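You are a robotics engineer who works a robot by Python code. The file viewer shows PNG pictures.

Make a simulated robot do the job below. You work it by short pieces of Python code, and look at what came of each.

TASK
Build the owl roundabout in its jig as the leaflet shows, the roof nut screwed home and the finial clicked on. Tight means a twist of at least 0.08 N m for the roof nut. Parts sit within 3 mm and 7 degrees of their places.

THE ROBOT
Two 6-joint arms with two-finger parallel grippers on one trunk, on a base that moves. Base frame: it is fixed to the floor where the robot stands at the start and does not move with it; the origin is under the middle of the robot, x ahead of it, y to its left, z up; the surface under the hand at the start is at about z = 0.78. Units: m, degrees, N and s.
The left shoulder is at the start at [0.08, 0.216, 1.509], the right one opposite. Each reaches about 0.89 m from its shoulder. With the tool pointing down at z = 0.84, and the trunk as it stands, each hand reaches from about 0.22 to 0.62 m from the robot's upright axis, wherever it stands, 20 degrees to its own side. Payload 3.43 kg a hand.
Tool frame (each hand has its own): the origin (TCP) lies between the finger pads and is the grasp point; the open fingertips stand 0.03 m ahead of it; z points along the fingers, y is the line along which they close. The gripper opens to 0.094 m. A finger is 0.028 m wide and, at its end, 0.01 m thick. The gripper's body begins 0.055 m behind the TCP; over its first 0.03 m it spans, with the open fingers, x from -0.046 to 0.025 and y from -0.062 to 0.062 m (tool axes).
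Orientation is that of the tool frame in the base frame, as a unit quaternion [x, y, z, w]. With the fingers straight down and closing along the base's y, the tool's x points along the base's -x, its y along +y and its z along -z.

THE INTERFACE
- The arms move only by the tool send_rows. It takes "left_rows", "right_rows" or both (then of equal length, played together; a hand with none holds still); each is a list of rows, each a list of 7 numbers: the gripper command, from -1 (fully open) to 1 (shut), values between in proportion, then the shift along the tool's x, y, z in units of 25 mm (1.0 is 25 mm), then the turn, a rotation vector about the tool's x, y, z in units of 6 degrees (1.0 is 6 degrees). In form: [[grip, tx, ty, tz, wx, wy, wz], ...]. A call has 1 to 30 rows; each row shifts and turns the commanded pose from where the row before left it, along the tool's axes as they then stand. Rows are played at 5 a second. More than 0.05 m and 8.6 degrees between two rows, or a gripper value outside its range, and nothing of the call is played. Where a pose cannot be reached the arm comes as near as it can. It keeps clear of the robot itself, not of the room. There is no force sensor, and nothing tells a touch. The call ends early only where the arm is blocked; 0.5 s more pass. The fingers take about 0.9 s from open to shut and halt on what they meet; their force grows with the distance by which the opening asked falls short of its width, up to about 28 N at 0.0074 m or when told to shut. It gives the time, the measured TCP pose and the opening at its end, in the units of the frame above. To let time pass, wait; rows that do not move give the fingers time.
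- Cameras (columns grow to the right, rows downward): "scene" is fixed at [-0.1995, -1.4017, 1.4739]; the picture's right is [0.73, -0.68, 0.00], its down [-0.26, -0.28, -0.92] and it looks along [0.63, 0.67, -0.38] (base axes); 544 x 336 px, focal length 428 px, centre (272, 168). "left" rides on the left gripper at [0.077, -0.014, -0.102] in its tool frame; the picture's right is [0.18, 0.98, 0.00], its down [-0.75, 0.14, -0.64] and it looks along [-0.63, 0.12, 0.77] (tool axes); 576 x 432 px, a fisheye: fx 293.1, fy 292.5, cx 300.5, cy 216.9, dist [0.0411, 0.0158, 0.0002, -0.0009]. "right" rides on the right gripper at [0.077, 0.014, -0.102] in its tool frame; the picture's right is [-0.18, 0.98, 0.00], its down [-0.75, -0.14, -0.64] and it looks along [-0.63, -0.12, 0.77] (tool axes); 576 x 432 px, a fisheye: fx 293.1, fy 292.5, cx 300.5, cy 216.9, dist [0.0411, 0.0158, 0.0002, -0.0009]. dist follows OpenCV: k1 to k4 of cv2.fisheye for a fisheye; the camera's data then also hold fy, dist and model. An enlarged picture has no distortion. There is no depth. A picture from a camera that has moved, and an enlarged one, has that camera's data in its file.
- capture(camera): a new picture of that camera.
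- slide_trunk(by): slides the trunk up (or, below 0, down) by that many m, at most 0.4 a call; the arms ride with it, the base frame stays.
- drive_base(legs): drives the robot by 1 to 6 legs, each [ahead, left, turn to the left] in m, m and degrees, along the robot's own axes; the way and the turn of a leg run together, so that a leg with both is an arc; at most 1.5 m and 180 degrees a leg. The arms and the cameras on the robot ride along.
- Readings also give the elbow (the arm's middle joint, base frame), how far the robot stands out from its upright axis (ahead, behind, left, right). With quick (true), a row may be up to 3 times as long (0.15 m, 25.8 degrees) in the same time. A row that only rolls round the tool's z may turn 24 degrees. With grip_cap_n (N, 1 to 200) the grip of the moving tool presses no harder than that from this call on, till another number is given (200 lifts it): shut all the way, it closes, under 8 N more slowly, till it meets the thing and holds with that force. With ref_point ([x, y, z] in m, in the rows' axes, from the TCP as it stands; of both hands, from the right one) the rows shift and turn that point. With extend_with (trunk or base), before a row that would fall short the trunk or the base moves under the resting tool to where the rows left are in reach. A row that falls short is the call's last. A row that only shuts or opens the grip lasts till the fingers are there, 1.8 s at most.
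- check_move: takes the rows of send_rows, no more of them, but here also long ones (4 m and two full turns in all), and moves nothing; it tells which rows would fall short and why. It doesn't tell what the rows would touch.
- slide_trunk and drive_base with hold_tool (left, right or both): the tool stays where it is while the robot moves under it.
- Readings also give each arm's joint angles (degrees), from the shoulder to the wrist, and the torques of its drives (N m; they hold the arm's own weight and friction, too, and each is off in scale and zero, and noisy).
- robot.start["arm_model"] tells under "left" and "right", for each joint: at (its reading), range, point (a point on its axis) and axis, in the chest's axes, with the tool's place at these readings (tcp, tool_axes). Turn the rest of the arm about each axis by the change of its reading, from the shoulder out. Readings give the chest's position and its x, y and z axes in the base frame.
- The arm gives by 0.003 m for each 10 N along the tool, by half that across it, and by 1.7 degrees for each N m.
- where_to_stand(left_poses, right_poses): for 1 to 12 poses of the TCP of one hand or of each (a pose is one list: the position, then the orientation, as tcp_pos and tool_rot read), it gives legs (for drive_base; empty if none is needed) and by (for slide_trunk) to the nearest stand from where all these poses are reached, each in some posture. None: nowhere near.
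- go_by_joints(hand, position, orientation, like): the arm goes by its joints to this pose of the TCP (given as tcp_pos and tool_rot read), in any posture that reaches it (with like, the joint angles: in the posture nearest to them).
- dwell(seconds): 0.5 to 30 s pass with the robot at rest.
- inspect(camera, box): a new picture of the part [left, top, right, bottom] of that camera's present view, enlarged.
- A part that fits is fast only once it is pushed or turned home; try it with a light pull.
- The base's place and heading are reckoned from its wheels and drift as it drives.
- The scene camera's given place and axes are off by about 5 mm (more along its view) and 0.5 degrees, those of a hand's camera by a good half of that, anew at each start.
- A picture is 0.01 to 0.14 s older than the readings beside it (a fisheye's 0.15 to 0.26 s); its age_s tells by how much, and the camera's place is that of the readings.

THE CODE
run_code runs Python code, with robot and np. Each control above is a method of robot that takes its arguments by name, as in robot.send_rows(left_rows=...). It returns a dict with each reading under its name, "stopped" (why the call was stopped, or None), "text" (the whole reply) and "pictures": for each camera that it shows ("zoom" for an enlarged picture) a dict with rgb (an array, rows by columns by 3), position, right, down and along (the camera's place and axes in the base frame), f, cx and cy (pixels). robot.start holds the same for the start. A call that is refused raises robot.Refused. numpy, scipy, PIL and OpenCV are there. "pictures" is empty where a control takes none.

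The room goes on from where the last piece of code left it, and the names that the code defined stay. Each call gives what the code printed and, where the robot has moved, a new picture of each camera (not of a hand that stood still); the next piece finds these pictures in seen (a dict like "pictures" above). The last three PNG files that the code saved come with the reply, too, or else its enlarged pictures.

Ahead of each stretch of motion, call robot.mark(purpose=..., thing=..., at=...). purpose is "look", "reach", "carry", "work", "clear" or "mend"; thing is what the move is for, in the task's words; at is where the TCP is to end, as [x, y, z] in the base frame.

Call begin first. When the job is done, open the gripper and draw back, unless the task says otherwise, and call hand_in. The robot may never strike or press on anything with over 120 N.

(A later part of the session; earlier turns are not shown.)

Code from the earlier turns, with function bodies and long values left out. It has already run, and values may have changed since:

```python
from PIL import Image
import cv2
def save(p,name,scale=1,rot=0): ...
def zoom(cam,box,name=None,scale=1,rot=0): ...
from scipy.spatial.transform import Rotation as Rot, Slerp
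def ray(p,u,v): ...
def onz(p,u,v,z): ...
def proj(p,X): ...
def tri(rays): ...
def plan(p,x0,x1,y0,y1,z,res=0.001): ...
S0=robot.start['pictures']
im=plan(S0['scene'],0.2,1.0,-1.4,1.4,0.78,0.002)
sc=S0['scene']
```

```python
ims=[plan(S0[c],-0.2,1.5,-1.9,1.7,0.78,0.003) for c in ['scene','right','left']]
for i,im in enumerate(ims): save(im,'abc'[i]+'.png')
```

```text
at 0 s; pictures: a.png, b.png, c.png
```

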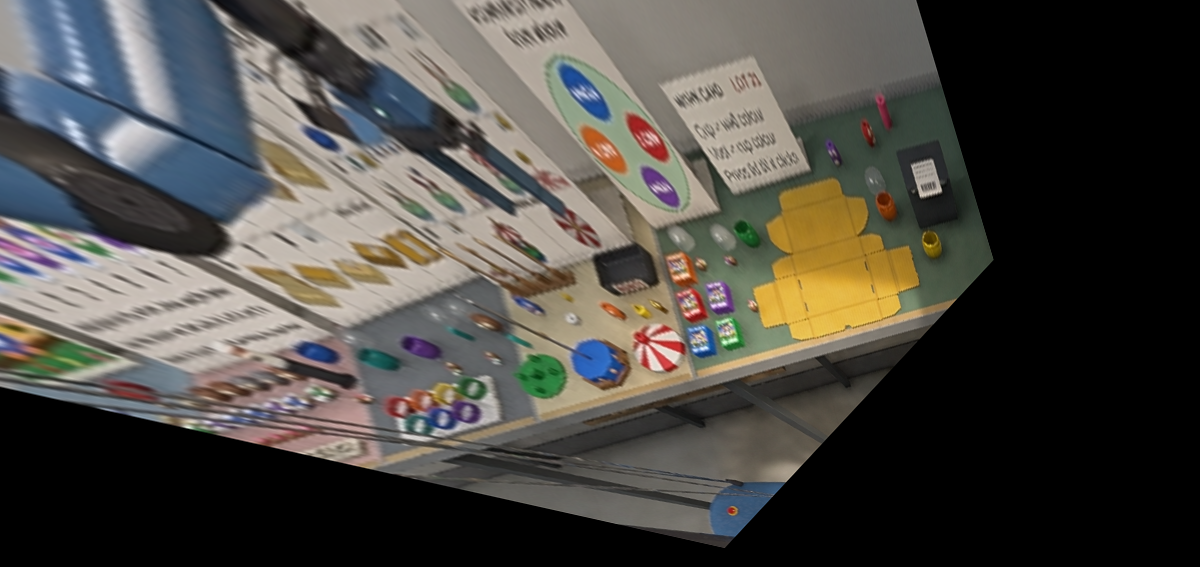

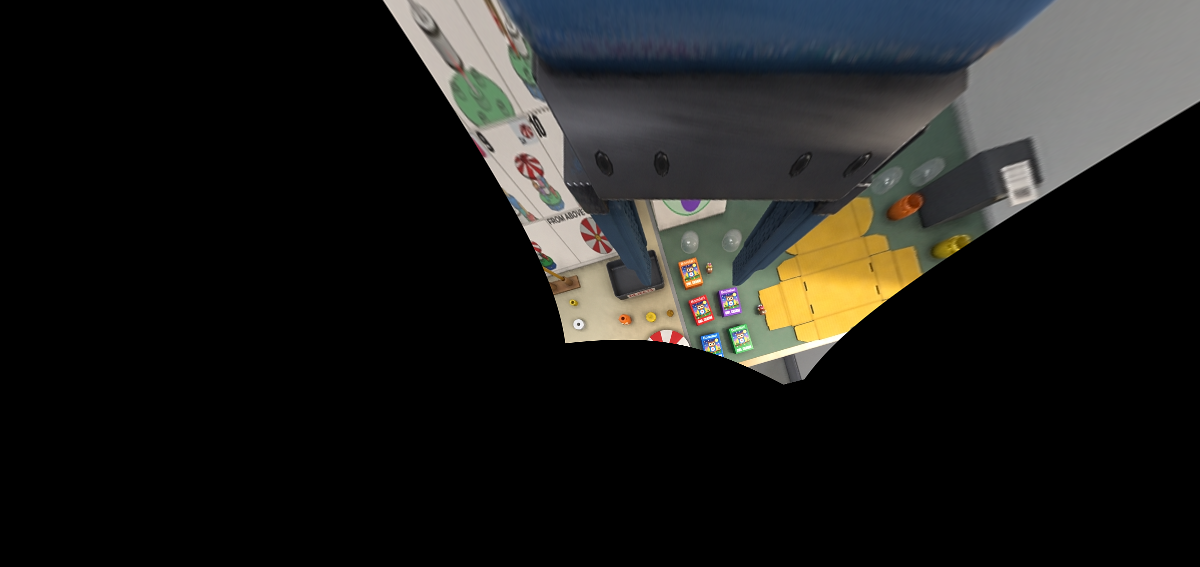

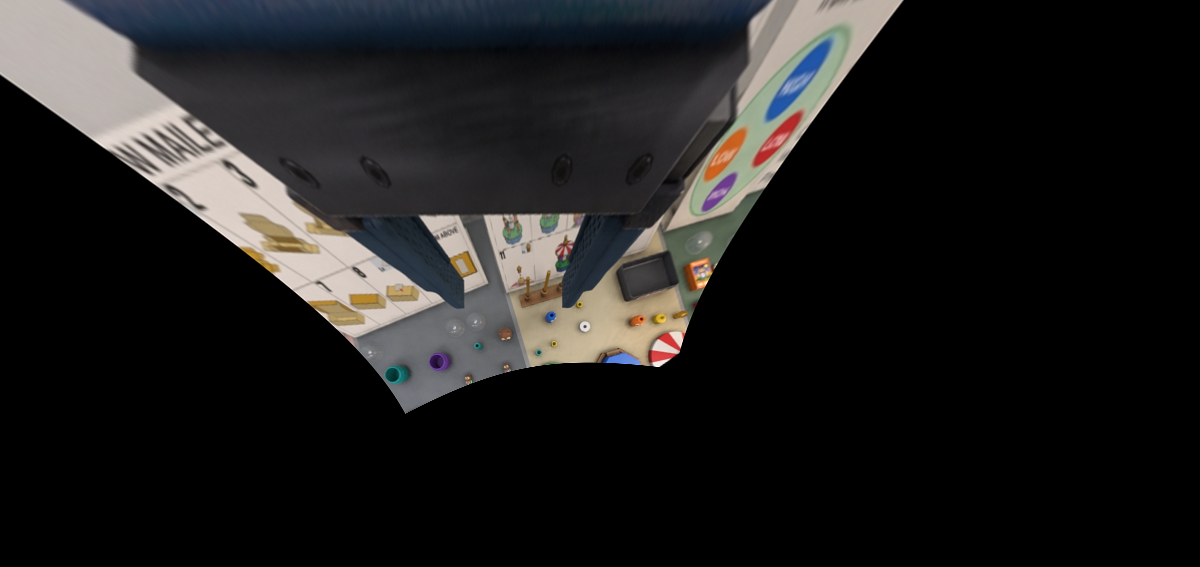

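```python
a=zoom('scene',[120,150,180,215],'a.png',2.4)
b=zoom('left',[175,180,235,240],'b.png',1.6,180)
c=zoom('right',[535,220,576,290],'c.png',1.6,180)
print({k:v for k,v in a.items() if k!='rgb'},a['rgb'].shape,b['rgb'].shape)
```

```text
{'position': array([-0.1995, -1.4017,  1.4739]), 'right': array([ 0.7311, -0.6823,  0.    ]), 'down': array([-0.2625, -0.2813, -0.923 ]), 'along': array([ 0.6297,  0.6748, -0.3848]), 'f': 2209.8, 'cx': 902.6, 'cy': 93.0, 'age_s': 0.055} (336, 544, 3) (576, 576, 3)
at 0 s; pictures: a.png, b.png, c.png
```

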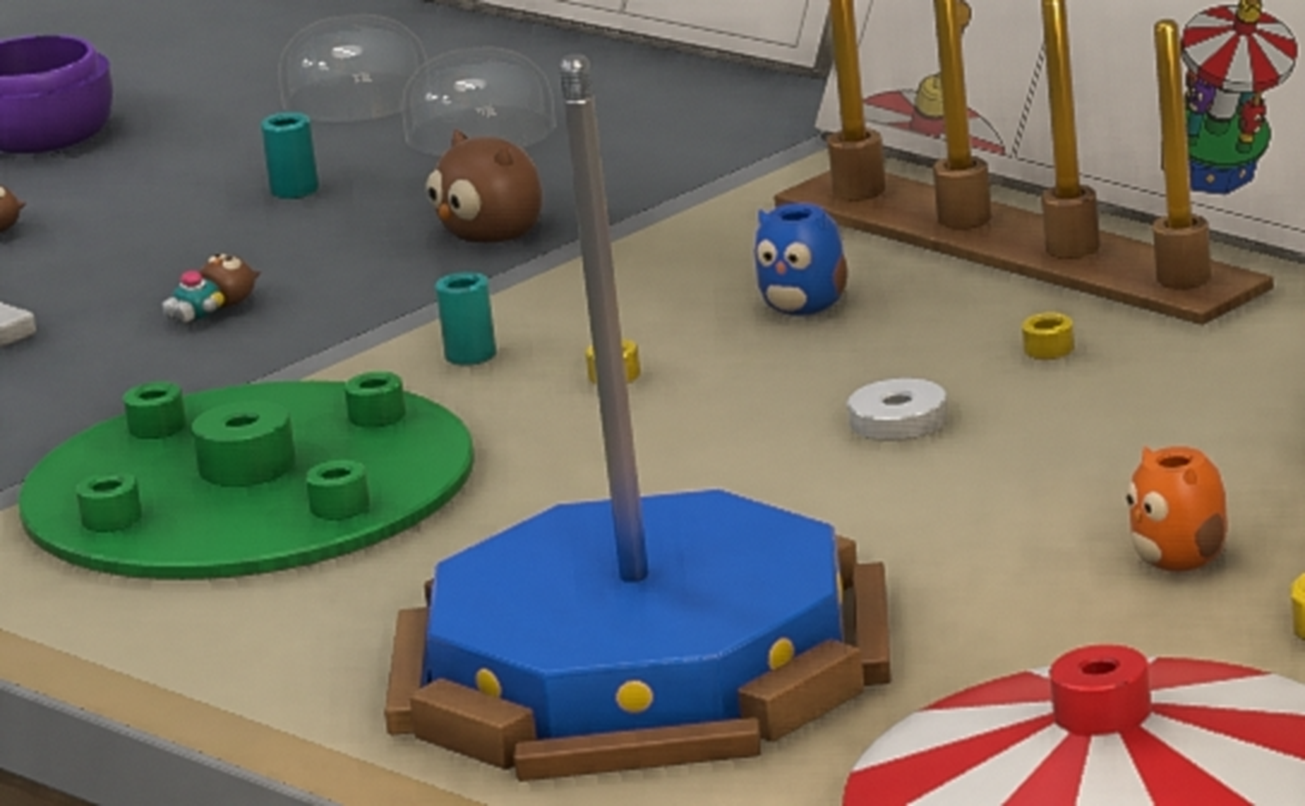

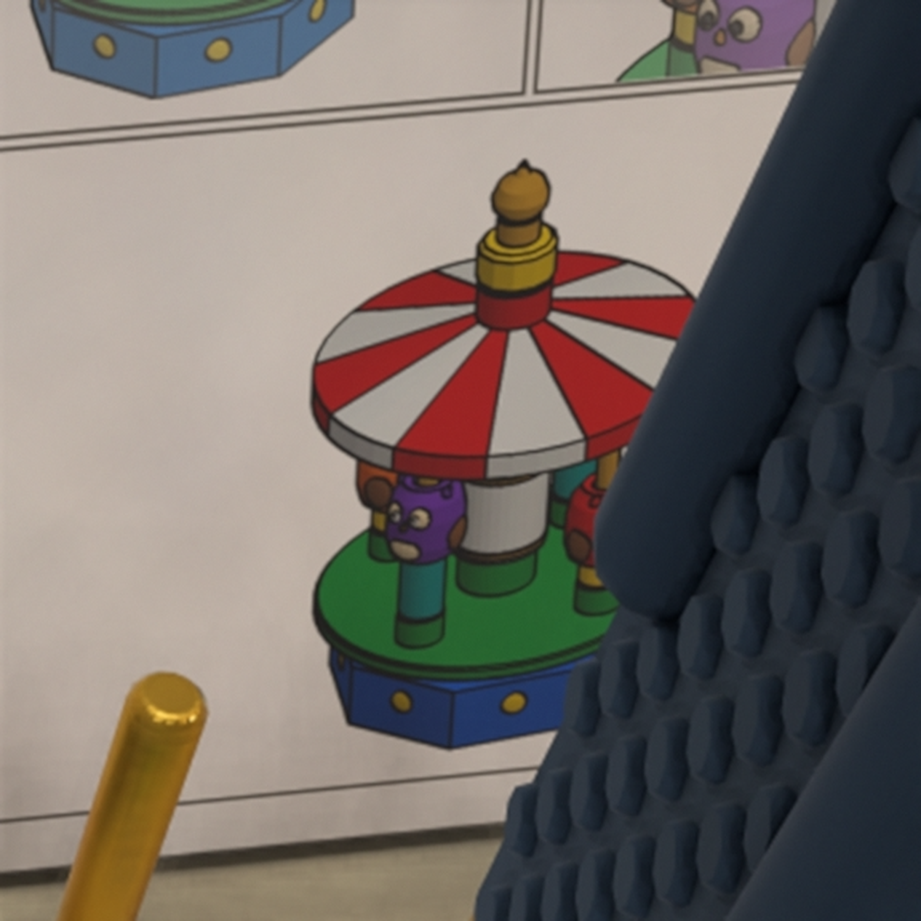

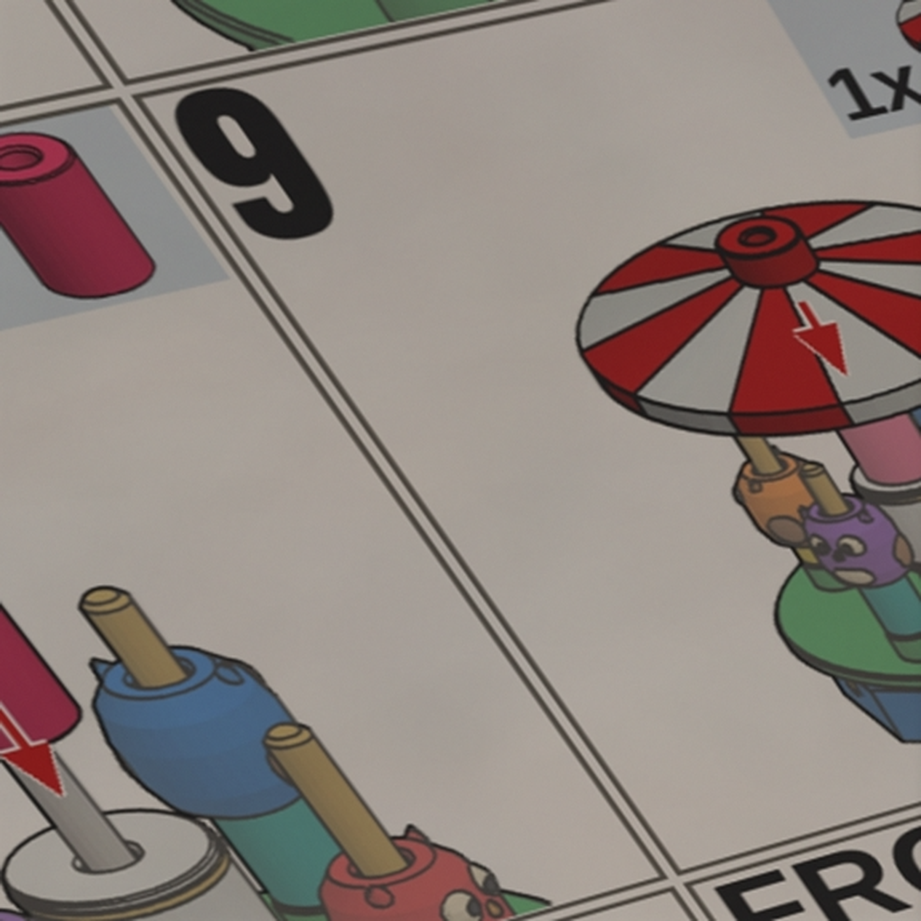

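```python
from PIL import ImageDraw
from scipy.optimize import least_squares
from scipy.ndimage import map_coordinates, gaussian_filter
def zoom_at(cam,X,half=None,base=None):
    if base is None: base=robot.capture(camera=cam)['pictures'][cam]
    u,v=proj(base,X)[0]
    H,W=base['rgb'].shape[:2]
    if cam=='scene':
        hw=half or 45; hh=hw*336/544
    else:
        hw=hh=half or 48
    l,t,r,b=u-hw,v-hh,u+hw,v+hh
    if l<0: r-=l;l=0
    if t<0: b-=t;t=0
    if r>W: l-=r-W;r=W
    if b>H: t-=b-H;b=H
    return zoom(cam,[int(round(l)),int(round(t)),int(round(r)),int(round(b))])
def planc(p,X,half=0.03,n=500,grid=0.005):
    res=2*half/n
    xs=X[0]+half-(np.arange(n)+.5)*res; ys=X[1]+half-(np.arange(n)+.5)*res
    Y,XX=np.meshgrid(ys,xs)
    P=np.stack([XX.ravel(),Y.ravel(),np.full(XX.size,X[2])],-1)
    uv=proj(p,P).reshape(XX.shape+(2,)).astype(np.float32)
    im=cv2.remap(p['rgb'],uv[...,0]-OFF,uv[...,1]-OFF,cv2.INTER_CUBIC).copy()
    if grid:
        for k in np.arange(-int(half/grid),int(half/grid)+1):
            c=int(round(n/2-k*grid/res))
            for j in np.arange(-int(half/grid),int(half/grid)+1):
                d=int(round(n/2-j*grid/res))
                cv2.circle(im,(c,d),2 if (k==0 and j==0) else 1,(255,0,255) if (k==0 or j==0) else (0,255,255),-1)
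    return im
OFF=0.5
def row(ims,name):
    h=max(i.shape[0] for i in ims)
    ims=[np.pad(i,((0,h-i.shape[0]),(0,4),(0,0))) for i in ims]
    Image.fromarray(np.hstack(ims)).save(name)
W0=np.array([0.522,-0.05,0.79])
Zw={c:zoom_at(c,W0) for c in ['scene','left','right']}
row([planc(Zw[c],W0) for c in Zw],'a.png')
row([Zw[c]['rgb'] for c in Zw],'b.png')
```

```text
at 0 s; pictures: a.png, b.png
```

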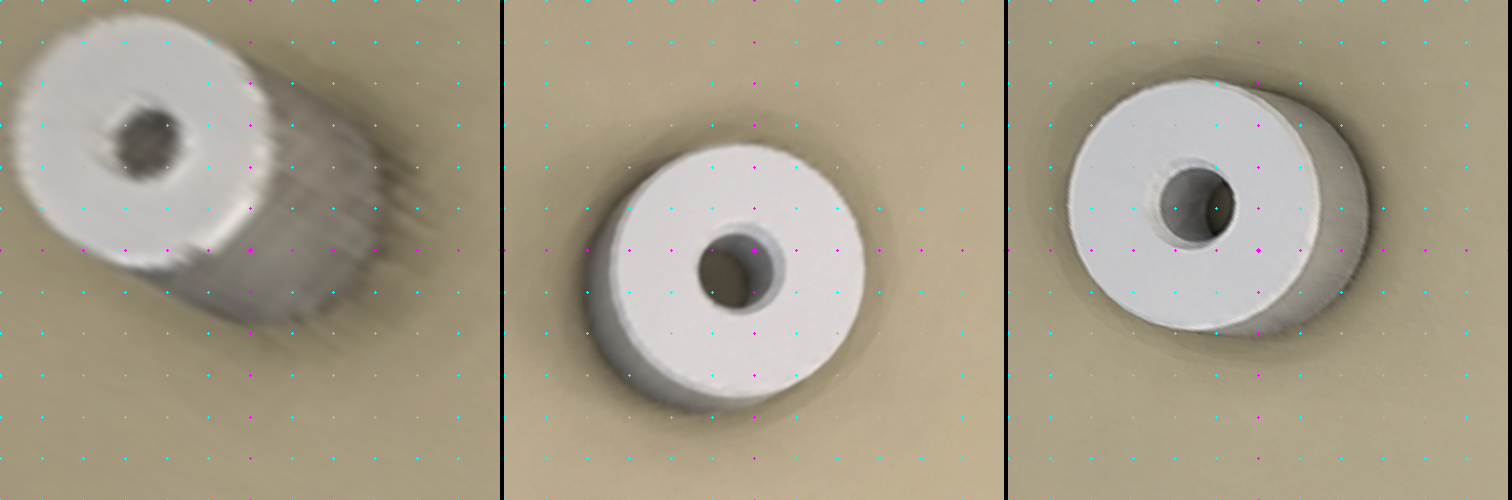

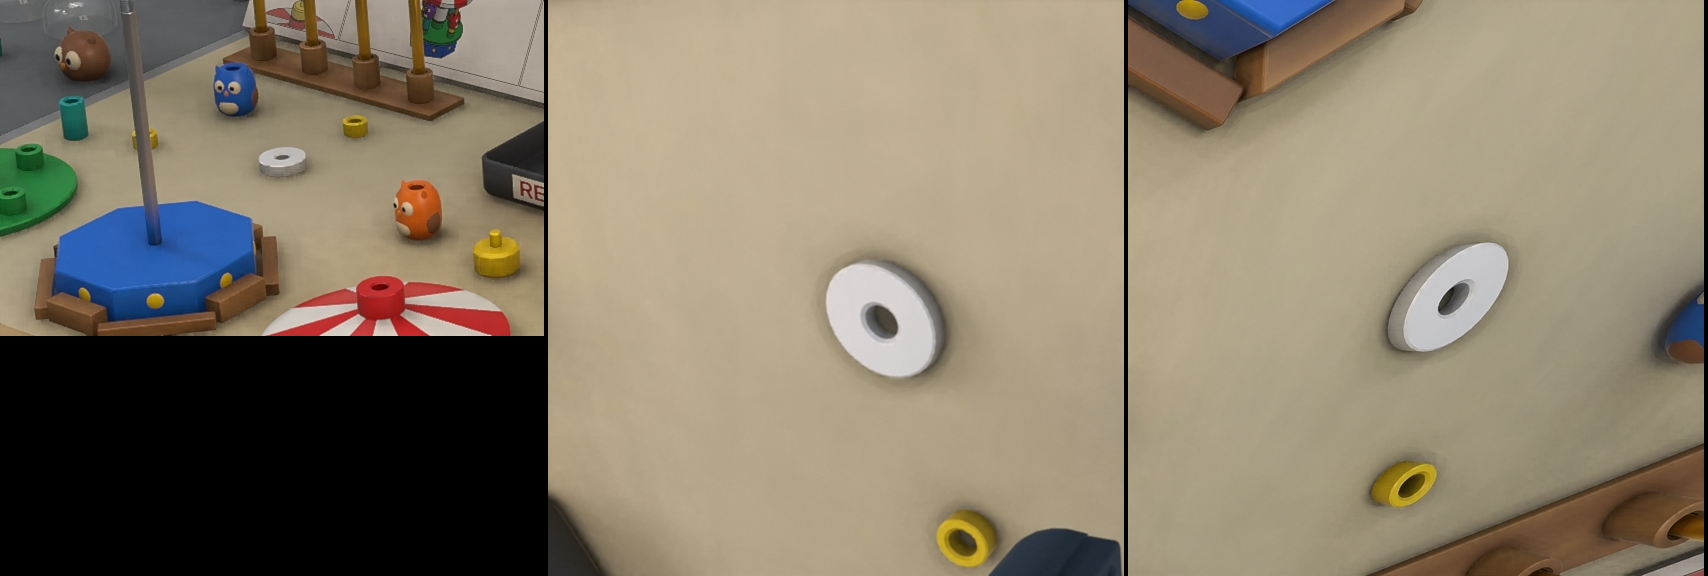

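```python
R0=np.diag([-1.,1,-1])
def Rs(yaw,tilt=0,side=0):
    return (Rot.from_euler('z',yaw,degrees=True)*Rot.from_euler('y',-tilt,degrees=True)*Rot.from_euler('x',side,degrees=True)).as_matrix()@R0
def angs(R,near=0):
    a=Rot.from_matrix(R@R0).as_euler('ZYX',degrees=True)
    y=a[0]+360*round((near-a[0])/360)
    return np.array([y,-a[1],a[2]])
AM=robot.start['arm_model']
def fk(h,q):
    m=AM[h];R=np.eye(3);t=np.zeros(3);pts=[]
    for i in range(7):
        ax=np.array(m['axis'][i]);pt=np.array(m['point'][i])
        pts.append(R@pt+t)
        if np.linalg.norm(ax)<.5: continue
        Ri=Rot.from_rotvec(ax/np.linalg.norm(ax)*np.radians(q[i]-m['at'][i])).as_matrix()
        t=R@(pt-Ri@pt)+t;R=R@Ri
    return R@np.array(m['tcp'])+t,R@np.array(m['tool_axes']).T,pts
last=robot.start
def chest(): return np.array(last['chest position']),np.array(last['chest axes']).T
def ik(h,p,R,q0=None,ch=None):
    c,C=ch if ch is not None else chest()
    pl=C.T@(np.array(p)-c);Rl=C.T@R
    q0=np.array(q0 if q0 is not None else last[h+'_joint angles'],float)
    idx=[0,1,3,4,5,6]
    def f(x):
        q=np.zeros(7);q[idx]=x
        a,b,_=fk(h,q)
        return np.r_[(a-pl)*1000,Rot.from_matrix(b@Rl.T).as_rotvec()*200]
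    s=least_squares(f,q0[idx],method='lm')
    q=np.zeros(7);q[idx]=s.x
    return q.round(1),round(float(np.linalg.norm(s.fun)),1),(C@fk(h,q)[2][3]+c).round(3)
def meas(h,r=None):
    r=r or last
    return np.array(r[h+'_tcp_pos']),Rot.from_quat(r[h+'_tool_rot']).as_matrix()
cmd={}
def sync(h,op=None):
    p,R=meas(h)
    near=cmd[h][3] if h in cmd else 0
    o=op if op is not None else (cmd[h][6] if h in cmd else 0.094)
    cmd[h]=np.r_[p,angs(R,near),o]
sync('left');sync('right')
def W(p=None,yaw=None,tilt=None,side=None,op=None,v=0.04,w=7.5,z=None,dp=None,n=0):
    return dict(p=p,yaw=yaw,tilt=tilt,side=side,op=op,v=v,w=w,z=z,dp=dp,n=n)
def path(h,wps,smooth=2):
    s=cmd[h].copy();T=[0.];SS=[s.copy()]
    for w in wps:
        e=s.copy()
        if w['p'] is not None: e[:len(w['p'])]=w['p']
        if w['dp'] is not None: e[:3]+=w['dp']
        if w['z'] is not None: e[2]=w['z']
        for k,i in (('yaw',3),('tilt',4),('side',5),('op',6)):
            if w[k] is not None: e[i]=w[k]
        d=max(np.linalg.norm(e[:3]-s[:3])/w['v'],np.linalg.norm(e[3:6]-s[3:6])/w['w'],w['n'],1e-3)
        T.append(T[-1]+d);SS.append(e);s=e
    SS=np.array(SS);T=np.array(T)
    N=max(1,int(np.ceil(T[-1]+smooth-1-1e-6))) if smooth>1 else max(1,int(np.ceil(T[-1]-1e-6)))
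    return SS,T,N,smooth
def sample(pa,N=None):
    SS,T,n,sm=pa;N=N or n
    w=max(sm-1,0);w=min(w,N-1) 
    k=T[-1]/(N-w) if N>w else T[-1]
    out=[]
    for i in range(1,N+1):
        ts=(i-np.linspace(0,w,9))*k
        out.append([np.interp(ts,T,SS[:,j]).mean() for j in range(7)])
    out=np.array(out);out[-1]=SS[-1]
    return out
def torows(h,S):
    s=cmd[h];p=s[:3];R=Rs(*s[3:6]);rows=[]
    for e in S:
        R2=Rs(*e[3:6])
        rows.append([float(np.clip(1-e[6]/0.047,-1,1))]+list(R.T@(e[:3]-p)/0.025)+list(np.degrees(Rot.from_matrix(R.T@R2).as_rotvec())/6))
        p=e[:3];R=R2
    return [[float(x) for x in r] for r in rows]
def status(r,hs=('left','right')):
    for h in hs:
        p,R=meas(h,r)
        print(h,'pos',p,'ang',angs(R,cmd[h][3]).round(2),'err mm',((p-cmd[h][:3])*1000).round(1),'open',r[h+'_opening'],'q',r[h+'_joint angles'],'tau',r[h+'_joint torques'])
    print('t',r['t'],'stopped',r['stopped'],'chest',r['chest position'],'base',r['robot x, y, heading'])
def go(left=None,right=None,check=False,smooth=3,quiet=False,**kw):
    global last
    P={h:path(h,w,smooth) for h,w in (('left',left),('right',right)) if w}
    N=max(p[2] for p in P.values())
    S={h:sample(p,N) for h,p in P.items()}
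    if check:
        for h in S:
            q=None
            for i,e in enumerate(S[h]):
                q,er,el=ik(h,e[:3],Rs(*e[3:6]),q)
                if i%3==0 or i==N-1: print(h,i,e.round(3),q,er,el)
        print(robot.check_move(**{h+'_rows':torows(h,S[h])[:30] for h in S})['text'])
        return
    nch=int(np.ceil(N/30));sz=int(np.ceil(N/nch))
    for a in range(0,N,sz):
        r=robot.send_rows(**{h+'_rows':torows(h,S[h][a:a+sz]) for h in S},**kw)
        for h in S: cmd[h]=S[h][a:a+sz][-1].copy()
        last=r
        if r['stopped']:
            print('STOPPED',r['text']);break
    if not quiet: status(r,tuple(S))
    return r
print(cmd)
go(left=[W([0.42,0.24,1.12],yaw=65,tilt=45,op=0.05)],right=[W([0.515,-0.13,0.97],yaw=10,op=0.06),W([0.522,-0.05,0.89],yaw=15,op=0.05)],check=True)
```

```text
{'left': array([ 0.4845,  0.137 ,  1.059 , -0.1146,  0.2292,  0.0002,  0.094 ]), 'right': array([ 0.5561, -0.3481,  1.0058,  0.    , -0.    ,  0.1146,  0.094 ])}
left 0 [0.483 0.14  1.061 1.53  1.36  0.    0.093] [ -10.8   10.6    0.   105.5   -0.3 -114.7   12.2] 0.0 [0.182 0.196 1.159]
left 3 [ 0.467  0.165  1.076 17.644 12.439  0.     0.082] [ -10.5    3.1    0.   117.    -6.2 -109.    25.6] 0.0 [0.136 0.205 1.149]
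left 6 [ 0.449  0.193  1.092 35.402 24.65   0.     0.07 ] [ -13.5   -3.2    0.   124.6  -18.9 -103.9   41.5] 0.0 [0.097 0.212 1.145]
left 9 [ 0.432  0.221  1.109 53.161 36.86   0.     0.058] [ -18.5   -5.9    0.   126.3  -35.9 -104.    57.6] 0.0 [0.08  0.216 1.144]
left 12 [ 0.42  0.24  1.12 65.   45.    0.    0.05] [ -21.    -5.6    0.   124.4  -47.6 -107.3   66.3] 0.0 [0.082 0.215 1.144]
right 0 [ 0.555 -0.34   1.004  0.38   0.     0.115  0.093] [  14.7   22.1    0.    78.5    0.1 -100.7  -15.1] 0.0 [ 0.246 -0.259  1.187]
right 3 [ 0.539 -0.259  0.991  4.102  0.     0.115  0.08 ] [   5.4   17.     0.    83.7    0.1 -100.8   -9.5] 0.0 [ 0.222 -0.229  1.173]
right 6 [ 0.522 -0.169  0.976  8.205  0.     0.115  0.066] [ -6.   14.2   0.   85.2   0.1 -99.3  -2.2] 0.0 [ 0.205 -0.203  1.166]
right 9 [ 0.518 -0.093  0.933 12.288  0.     0.115  0.055] [-15.6  16.1   0.   74.7   0.1 -90.8   3.3] 0.0 [ 0.212 -0.179  1.171]
right 12 [ 0.522 -0.05   0.89  15.    -0.     0.115  0.05 ] [-20.5  20.9   0.   59.7   0.1 -80.6   5.5] 0.0 [ 0.234 -0.158  1.183]
every row is in reach
at 0 s; pictures: scene
```

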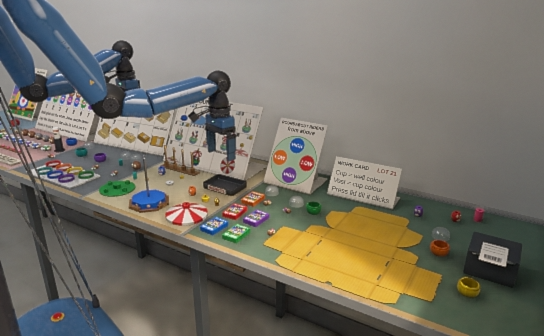

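```python
import datetime
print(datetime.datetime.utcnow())
def samp(img,uv):
    return np.stack([map_coordinates(img[...,c],[uv[...,1]-OFF,uv[...,0]-OFF],order=1,mode='nearest') for c in range(3)],-1)
def fit_circle(p,X,r,search=0.002,fixr=False,arc=None,iters=3,sig=0.8):
    img=gaussian_filter(p['rgb'].astype(float),(sig,sig,0))
    X=np.array(X,float)
    a=np.radians(np.linspace(0,360,90,endpoint=False) if arc is None else np.concatenate([np.arange(x,y,3.) for x,y in arc]))
    U=np.stack([np.cos(a),np.sin(a),0*a],-1)
    for it in range(iters):
        s=np.linspace(-search,search,61)
        P=X+U[:,None,:]*(r+s)[None,:,None]
        uv=proj(p,P.reshape(-1,3)).reshape(len(a),len(s),2)
        I=samp(img,uv)
        G=np.linalg.norm(np.gradient(I,axis=1),axis=2)
        G=G*np.exp(-0.5*(s/search/1.2)**2)
        k=G.argmax(1);wt=G.max(1);wt=np.sqrt(np.minimum(wt/np.median(wt),1.0))
        E=P[np.arange(len(a)),k,:2]
        f=lambda x:wt*(np.linalg.norm(E-x[:2],axis=1)-(r if fixr else x[2]))*1000
        so=least_squares(f,np.r_[X[:2],r],loss='cauchy',f_scale=0.15,x_scale=1e-3)
        X[:2]=so.x[:2]
        if not fixr: r=so.x[2]
        search=max(search*0.55,0.0005)
    return X,r,float(np.median(np.abs(so.fun)))
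def circ_img(p,X,r,half=None,n=250):
    half=half or r*1.6+0.002
    im=planc(p,X,half,n,0)
    for a in np.radians(np.arange(0,360,15)):
        cv2.circle(im,(int(round(n/2-.5-np.sin(a)*r/half*n/2)),int(round(n/2-.5-np.cos(a)*r/half*n/2))),1,(255,0,255),-1)
    return im
def grid_save(ims,name,cols=6):
    h=max(i.shape[0] for i in ims);w=max(i.shape[1] for i in ims)
    ims=[np.pad(i,((0,h-i.shape[0]+2),(0,w-i.shape[1]+2),(0,0))) for i in ims]
    while len(ims)%cols and len(ims)>cols: ims.append(ims[0]*0)
    Image.fromarray(np.vstack([np.hstack(ims[i:i+cols]) for i in range(0,len(ims),cols)])).save(name)
L0=S0['left']
G=dict(washer=onz(L0,157,81,0.79),y1=onz(L0,169,126,0.792),y2=onz(L0,225,48,0.792),t1=onz(L0,264,32,0.805),t2=onz(L0,403,79,0.805),blue=onz(L0,225,112,0.815),orange=onz(L0,61,92,0.815),nut=onz(L0,36,93,0.797),s1=onz(L0,272,154,0.807),s2=onz(L0,238,158,0.807))
print(G)
Z0={}
ims=[]
for n,X in G.items():
    for c in ['scene','left','right']:
        u,v=proj(S0[c],X)[0];H,Wd=S0[c]['rgb'].shape[:2]
        if 3<u<Wd-3 and 3<v<H-3:
            Z0[n,c]=zoom_at(c,X,base=S0[c])
            im=planc(Z0[n,c],X,0.03,240,0.01);cv2.putText(im,n+' '+c,(3,14),0,0.5,(255,255,255),1);ims.append(im)
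grid_save(ims,'a.png',6)
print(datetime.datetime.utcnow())
```

```text
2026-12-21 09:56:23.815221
{'washer': array([ 0.5185, -0.0479,  0.79  ]), 'y1': array([ 0.582 , -0.0316,  0.792 ]), 'y2': array([0.4676, 0.0421, 0.792 ]), 't1': array([0.4412, 0.0875, 0.805 ]), 't2': array([0.4609, 0.2601, 0.805 ]), 'blue': array([0.5428, 0.0532, 0.815 ]), 'orange': array([ 0.5314, -0.191 ,  0.815 ]), 'nut': array([ 0.5398, -0.2603,  0.797 ]), 's1': array([0.5968, 0.1191, 0.807 ]), 's2': array([0.6107, 0.0734, 0.807 ])}
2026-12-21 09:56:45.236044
at 0 s; pictures: a.png
```

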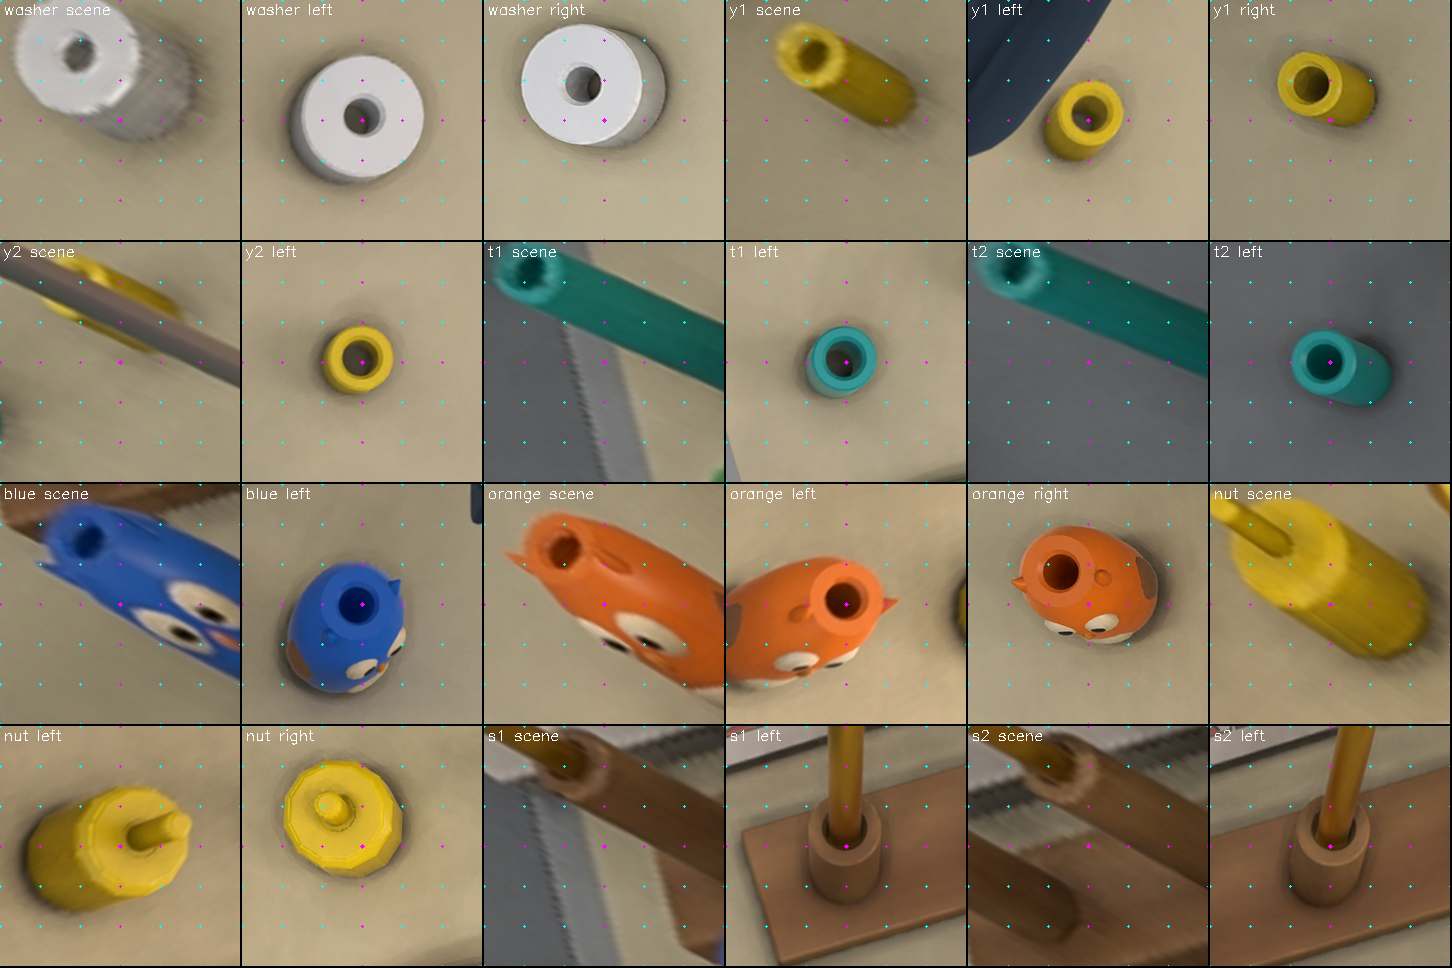

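```python
stand=0
def zoom(cam,box,name=None,scale=1,rot=0):
    r=robot.inspect(camera=cam,box=box)
    p=r['pictures']['zoom'];p['cam']=cam;p['stand']=stand
    if name: save(p,name,scale,rot)
    return p
def cap(cam):
    p=robot.capture(camera=cam)['pictures'][cam];p['cam']=cam;p['stand']=stand
    return p
for (n,c),p in Z0.items(): p['cam']=c;p['stand']=0
for c,p in S0.items(): p['cam']=c;p['stand']=0
CAL={c:np.zeros(6) for c in ['scene','left','right']}
STAND={0:np.zeros(3)}
def camR(p):
    M=np.array([p['right'],p['down'],p['along']]).T
    u,s,vt=np.linalg.svd(M);return u@vt
def corr(pos,R,cam,st,C=None,ST=None):
    C=C or CAL;ST=ST or STAND
    d=C[cam];pos=pos+R@d[:3];R=R@Rot.from_rotvec(d[3:]).as_matrix()
    if cam!='scene':
        s=ST.get(st,np.zeros(3));Z=Rot.from_rotvec([0,0,s[2]]).as_matrix()
        pos=Z@pos+[s[0],s[1],0];R=Z@R
    return pos,R
def cal(p):
    if 'raw' in p: p=p['raw']
    pos,R=corr(np.array(p['position']),camR(p),p['cam'],p['stand'])
    q=dict(p);q.update(position=pos,right=R[:,0],down=R[:,1],along=R[:,2],raw=p);return q
OBS=[];LM={}
def add_obs(name,p,X,sig=None):
    raw=p.get('raw',p)
    d=camR(p).T@(np.array(X)-p['position']);dist=np.linalg.norm(d);d/=dist
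    OBS.append(dict(n=name,cam=p['cam'],st=p['stand'],pos=np.array(raw['position']),R=camR(raw),d=d,sig=sig or (0.0004 if p['cam']=='scene' else 0.0003)))
    if name not in LM: LM[name]=np.array(X,float)
ZP={}
def bundle(show=True,names=None):
    obs=[o for o in OBS]
    ns=sorted({o['n'] for o in obs});sts=sorted({o['st'] for o in obs if o['st']!=0 and o['cam']!='scene'})
    cams=['scene','left','right']
    x0=np.r_[np.concatenate([CAL[c] for c in cams]),np.concatenate([STAND.get(s,np.zeros(3)) for s in sts]) if sts else [],np.concatenate([LM[n] for n in ns])]
    POS=np.array([o['pos'] for o in obs]);RR=np.array([o['R'] for o in obs]);D=np.array([o['d'] for o in obs]);SG=np.array([o['sig'] for o in obs])
    ci=np.array([cams.index(o['cam']) for o in obs]);li=np.array([ns.index(o['n']) for o in obs])
    si=np.array([0 if (o['cam']=='scene' or o['st']==0) else 1+sts.index(o['st']) for o in obs])
    def res(x):
        C=x[:18].reshape(3,6);ST=np.vstack([np.zeros(3),x[18:18+3*len(sts)].reshape(-1,3)]);L=x[18+3*len(sts):].reshape(-1,3)
        pos=POS+np.einsum('nij,nj->ni',RR,C[ci,:3]);d=np.einsum('nij,nj->ni',RR,Rot.from_rotvec(C[ci,3:]).apply(D))
        Z=Rot.from_rotvec(np.c_[np.zeros((len(si),2)),ST[si,2]])
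        pos=Z.apply(pos)+np.c_[ST[si,:2],np.zeros(len(si))];d=Z.apply(d)
        return np.cross(L[li]-pos,d),C,ST,L
    def f(x):
        e,C,ST,L=res(x)
        pr=[(C[0]/[.005,.005,.008,.009,.009,.009]),(C[1:]/[.003,.003,.004,.005,.005,.005]).ravel(),(ST[1:]/[.05,.05,.05]).ravel(),((L-x0[18+3*len(sts):].reshape(-1,3))/0.1).ravel()]
        pr+=[[(L[ns.index(n),2]-z)/s] for n,(z,s) in ZP.items() if n in ns]
        return np.concatenate([(e/SG[:,None]).ravel()]+pr)
    so=least_squares(f,x0,x_scale=1e-3,loss='soft_l1',f_scale=2.0,max_nfev=30)
    e,C,ST,L=res(so.x)
    for i,c in enumerate(cams): CAL[c]=C[i]
    for i,s in enumerate(sts): STAND[s]=ST[i+1]
    for i,n in enumerate(ns): LM[n]=L[i]
    en=np.linalg.norm(e,axis=1)*1000
    if show:
        for c in cams: print(c,(CAL[c][:3]*1000).round(2),np.degrees(CAL[c][3:]).round(3))
        for s in sts[-2:]: print('stand',s,STAND[s])
        for n in (names or ns):
            if n in ns: print(n,LM[n],[(o['cam'][0],round(float(x),2)) for o,x in zip(obs,en) if o['n']==n][-9:])
        print('rms',np.sqrt((en**2).mean()).round(3))
init={('washer','scene'):(78,52,.015),('washer','left'):(363-242,116,.015),('washer','right'):(582-484,84,.015),
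('y1','scene'):(811-726,54,.008),('y1','left'):(1090-968,113,.008),('y1','right'):(1310-1210,84,.008),
('y2','left'):(361-242,358-242,.008),('t1','scene'):(527-484,272-242,.008),('t1','left'):(843-726,358-242,.008),
('t2','scene'):(1013-968,268-242,.008),('t2','left'):(1324-1210,362-242,.008),
('blue','scene'):(86,539-484,.005),('blue','left'):(357-242,603-484,.005),('orange','scene'):(563-484,550-484,.005),('orange','left'):(846-726,599-484,.005),('orange','right'):(1058-968,571-484,.005),
('nut','left'):(133,838-726,.0138),('nut','right'):(339-242,815-726,.0138),('nut','scene'):(1289-1210,546-484,.0138),
('s1','left'):(845-726,833-726,.009),('s2','left'):(1332-1210,831-726,.009)}
ims=[];FIT={}
for (n,c),(u,v,r) in init.items():
    X=G[n]+np.array([(120-v)/4000,(120-u)/4000,0])
    X,r,e=fit_circle(Z0[n,c],X,r,0.001);FIT[n,c]=X
    print(n,c,X,round(r*1000,2),round(e,2))
    im=circ_img(Z0[n,c],X,r,n=200);cv2.putText(im,n+' '+c,(3,14),0,0.5,(255,255,255),1);ims.append(im)
grid_save(ims,'a.png',7)
```

```text
washer scene [ 0.5352 -0.0372  0.79  ] 15.06 0.04
washer left [ 0.5195 -0.048   0.79  ] 15.22 0.03
washer right [ 0.5275 -0.0424  0.79  ] 15.02 0.05
y1 scene [ 0.5983 -0.0229  0.792 ] 8.06 0.03
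y1 left [ 0.5837 -0.0321  0.792 ] 8.09 0.03
y1 right [ 0.591  -0.0266  0.792 ] 7.99 0.03
y2 left [0.4686 0.0424 0.792 ] 8.08 0.03
t1 scene [0.4638 0.1066 0.805 ] 8.1 0.03
t1 left [0.4421 0.088  0.805 ] 8.14 0.02
t2 scene [0.4845 0.2788 0.805 ] 8.0 0.03
t2 left [0.4608 0.2616 0.805 ] 8.11 0.02
blue scene [0.5588 0.0617 0.815 ] 4.71 0.04
blue left [0.5425 0.0546 0.815 ] 4.5 0.02
orange scene [ 0.5447 -0.181   0.815 ] 4.64 0.04
orange left [ 0.5323 -0.1904  0.815 ] 4.49 0.05
orange right [ 0.5393 -0.1842  0.815 ] 4.46 0.02
nut left [ 0.5413 -0.2635  0.797 ] 13.85 0.05
nut right [ 0.5477 -0.2545  0.797 ] 13.7 0.05
nut scene [ 0.5535 -0.2503  0.797 ] 13.81 0.06
s1 left [0.6009 0.1194 0.807 ] 9.11 0.04
s2 left [0.6148 0.0725 0.807 ] 9.12 0.04
at 0 s; pictures: a.png
```

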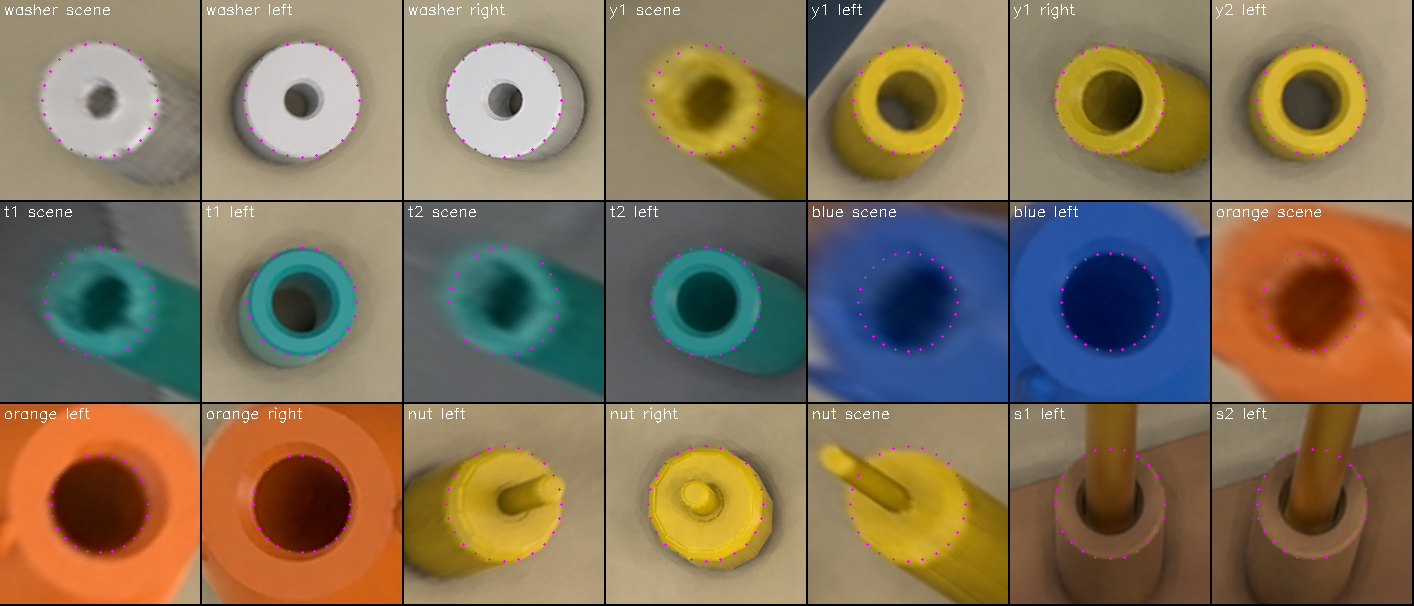

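```python
for (n,c),X in FIT.items():
    add_obs(n,Z0[n,c],X,sig=0.0007 if (n in('blue','orange','nut')) else None)
bundle()
```

```text
scene [ 0.43 -0.35 -1.88] [ 0.058 -0.308 -0.469]
left [-0.76  1.49  4.44] [-0.126  0.003  0.134]
right [ 0.1  -1.74 -4.04] [ 0.147  0.067 -0.103]
blue [0.5448 0.0561 0.8188] [('s', 0.16), ('l', 0.17)]
nut [ 0.5423 -0.2544  0.8021] [('l', 0.17), ('r', 0.14), ('s', 0.12)]
orange [ 0.534  -0.184   0.8188] [('s', 0.22), ('l', 0.11), ('r', 0.18)]
s1 [0.6036 0.1198 0.8085] [('l', 0.0)]
s2 [0.6173 0.0733 0.8084] [('l', 0.0)]
t1 [0.4457 0.0896 0.813 ] [('s', 0.07), ('l', 0.04)]
t2 [0.4642 0.2582 0.8132] [('s', 0.02), ('l', 0.01)]
washer [ 0.5217 -0.0441  0.7949] [('s', 0.07), ('l', 0.04), ('r', 0.06)]
y1 [ 0.5846 -0.0286  0.797 ] [('s', 0.08), ('l', 0.03), ('r', 0.04)]
y2 [0.4727 0.0436 0.7924] [('l', 0.0)]
rms 0.106
at 0 s; pictures: none, as the robot has not moved
```

```python
robot.mark(purpose='look',thing='white drum of step 4',at=[0.42,0.24,1.12])
r=go(left=[W([0.42,0.24,1.12],yaw=65,tilt=45,op=0.05,w=8)],smooth=2)
save(cap('left'),'a.png',2,180)
```

```text
left pos [0.4178 0.2383 1.119 ] ang [65.2  45.02  0.11] err mm [-2.2 -1.7 -1. ] open 0.0502 q [-21.3, -5.8, 0.0, 124.3, -47.7, -107.4, 66.7] tau [0.41, 4.92, -0.03, 4.98, -0.97, 0.29, -0.1]
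t 3.3 stopped None chest [0.0011, -0.0002, 1.5085] base [-0.0017, 0.0, 0.1]
at 3 s; pictures: scene, left, a.png
```

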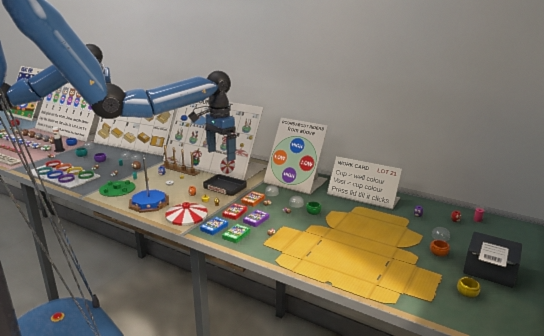

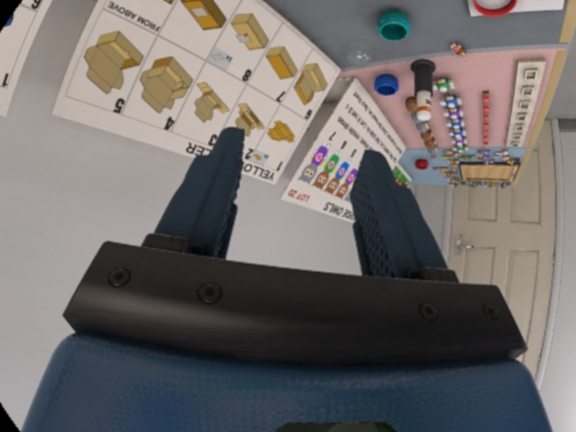

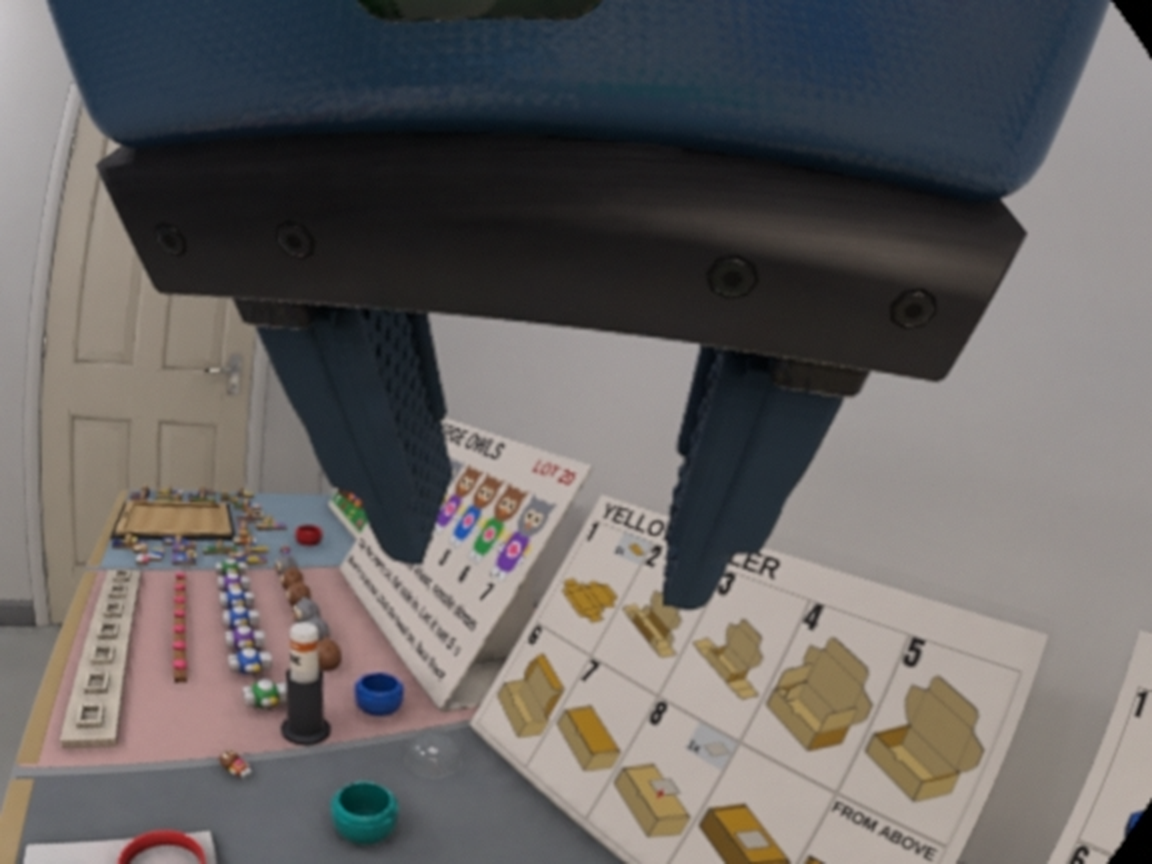

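```python
a=zoom('left',[395,130,465,200],'a.png',1.8,180)
b=zoom('left',[455,130,525,200],'b.png',1.8,180)
c=zoom('left',[370,30,550,170],'c.png',1.8,180)
```

```text
at 3 s; pictures: a.png, b.png, c.png
```

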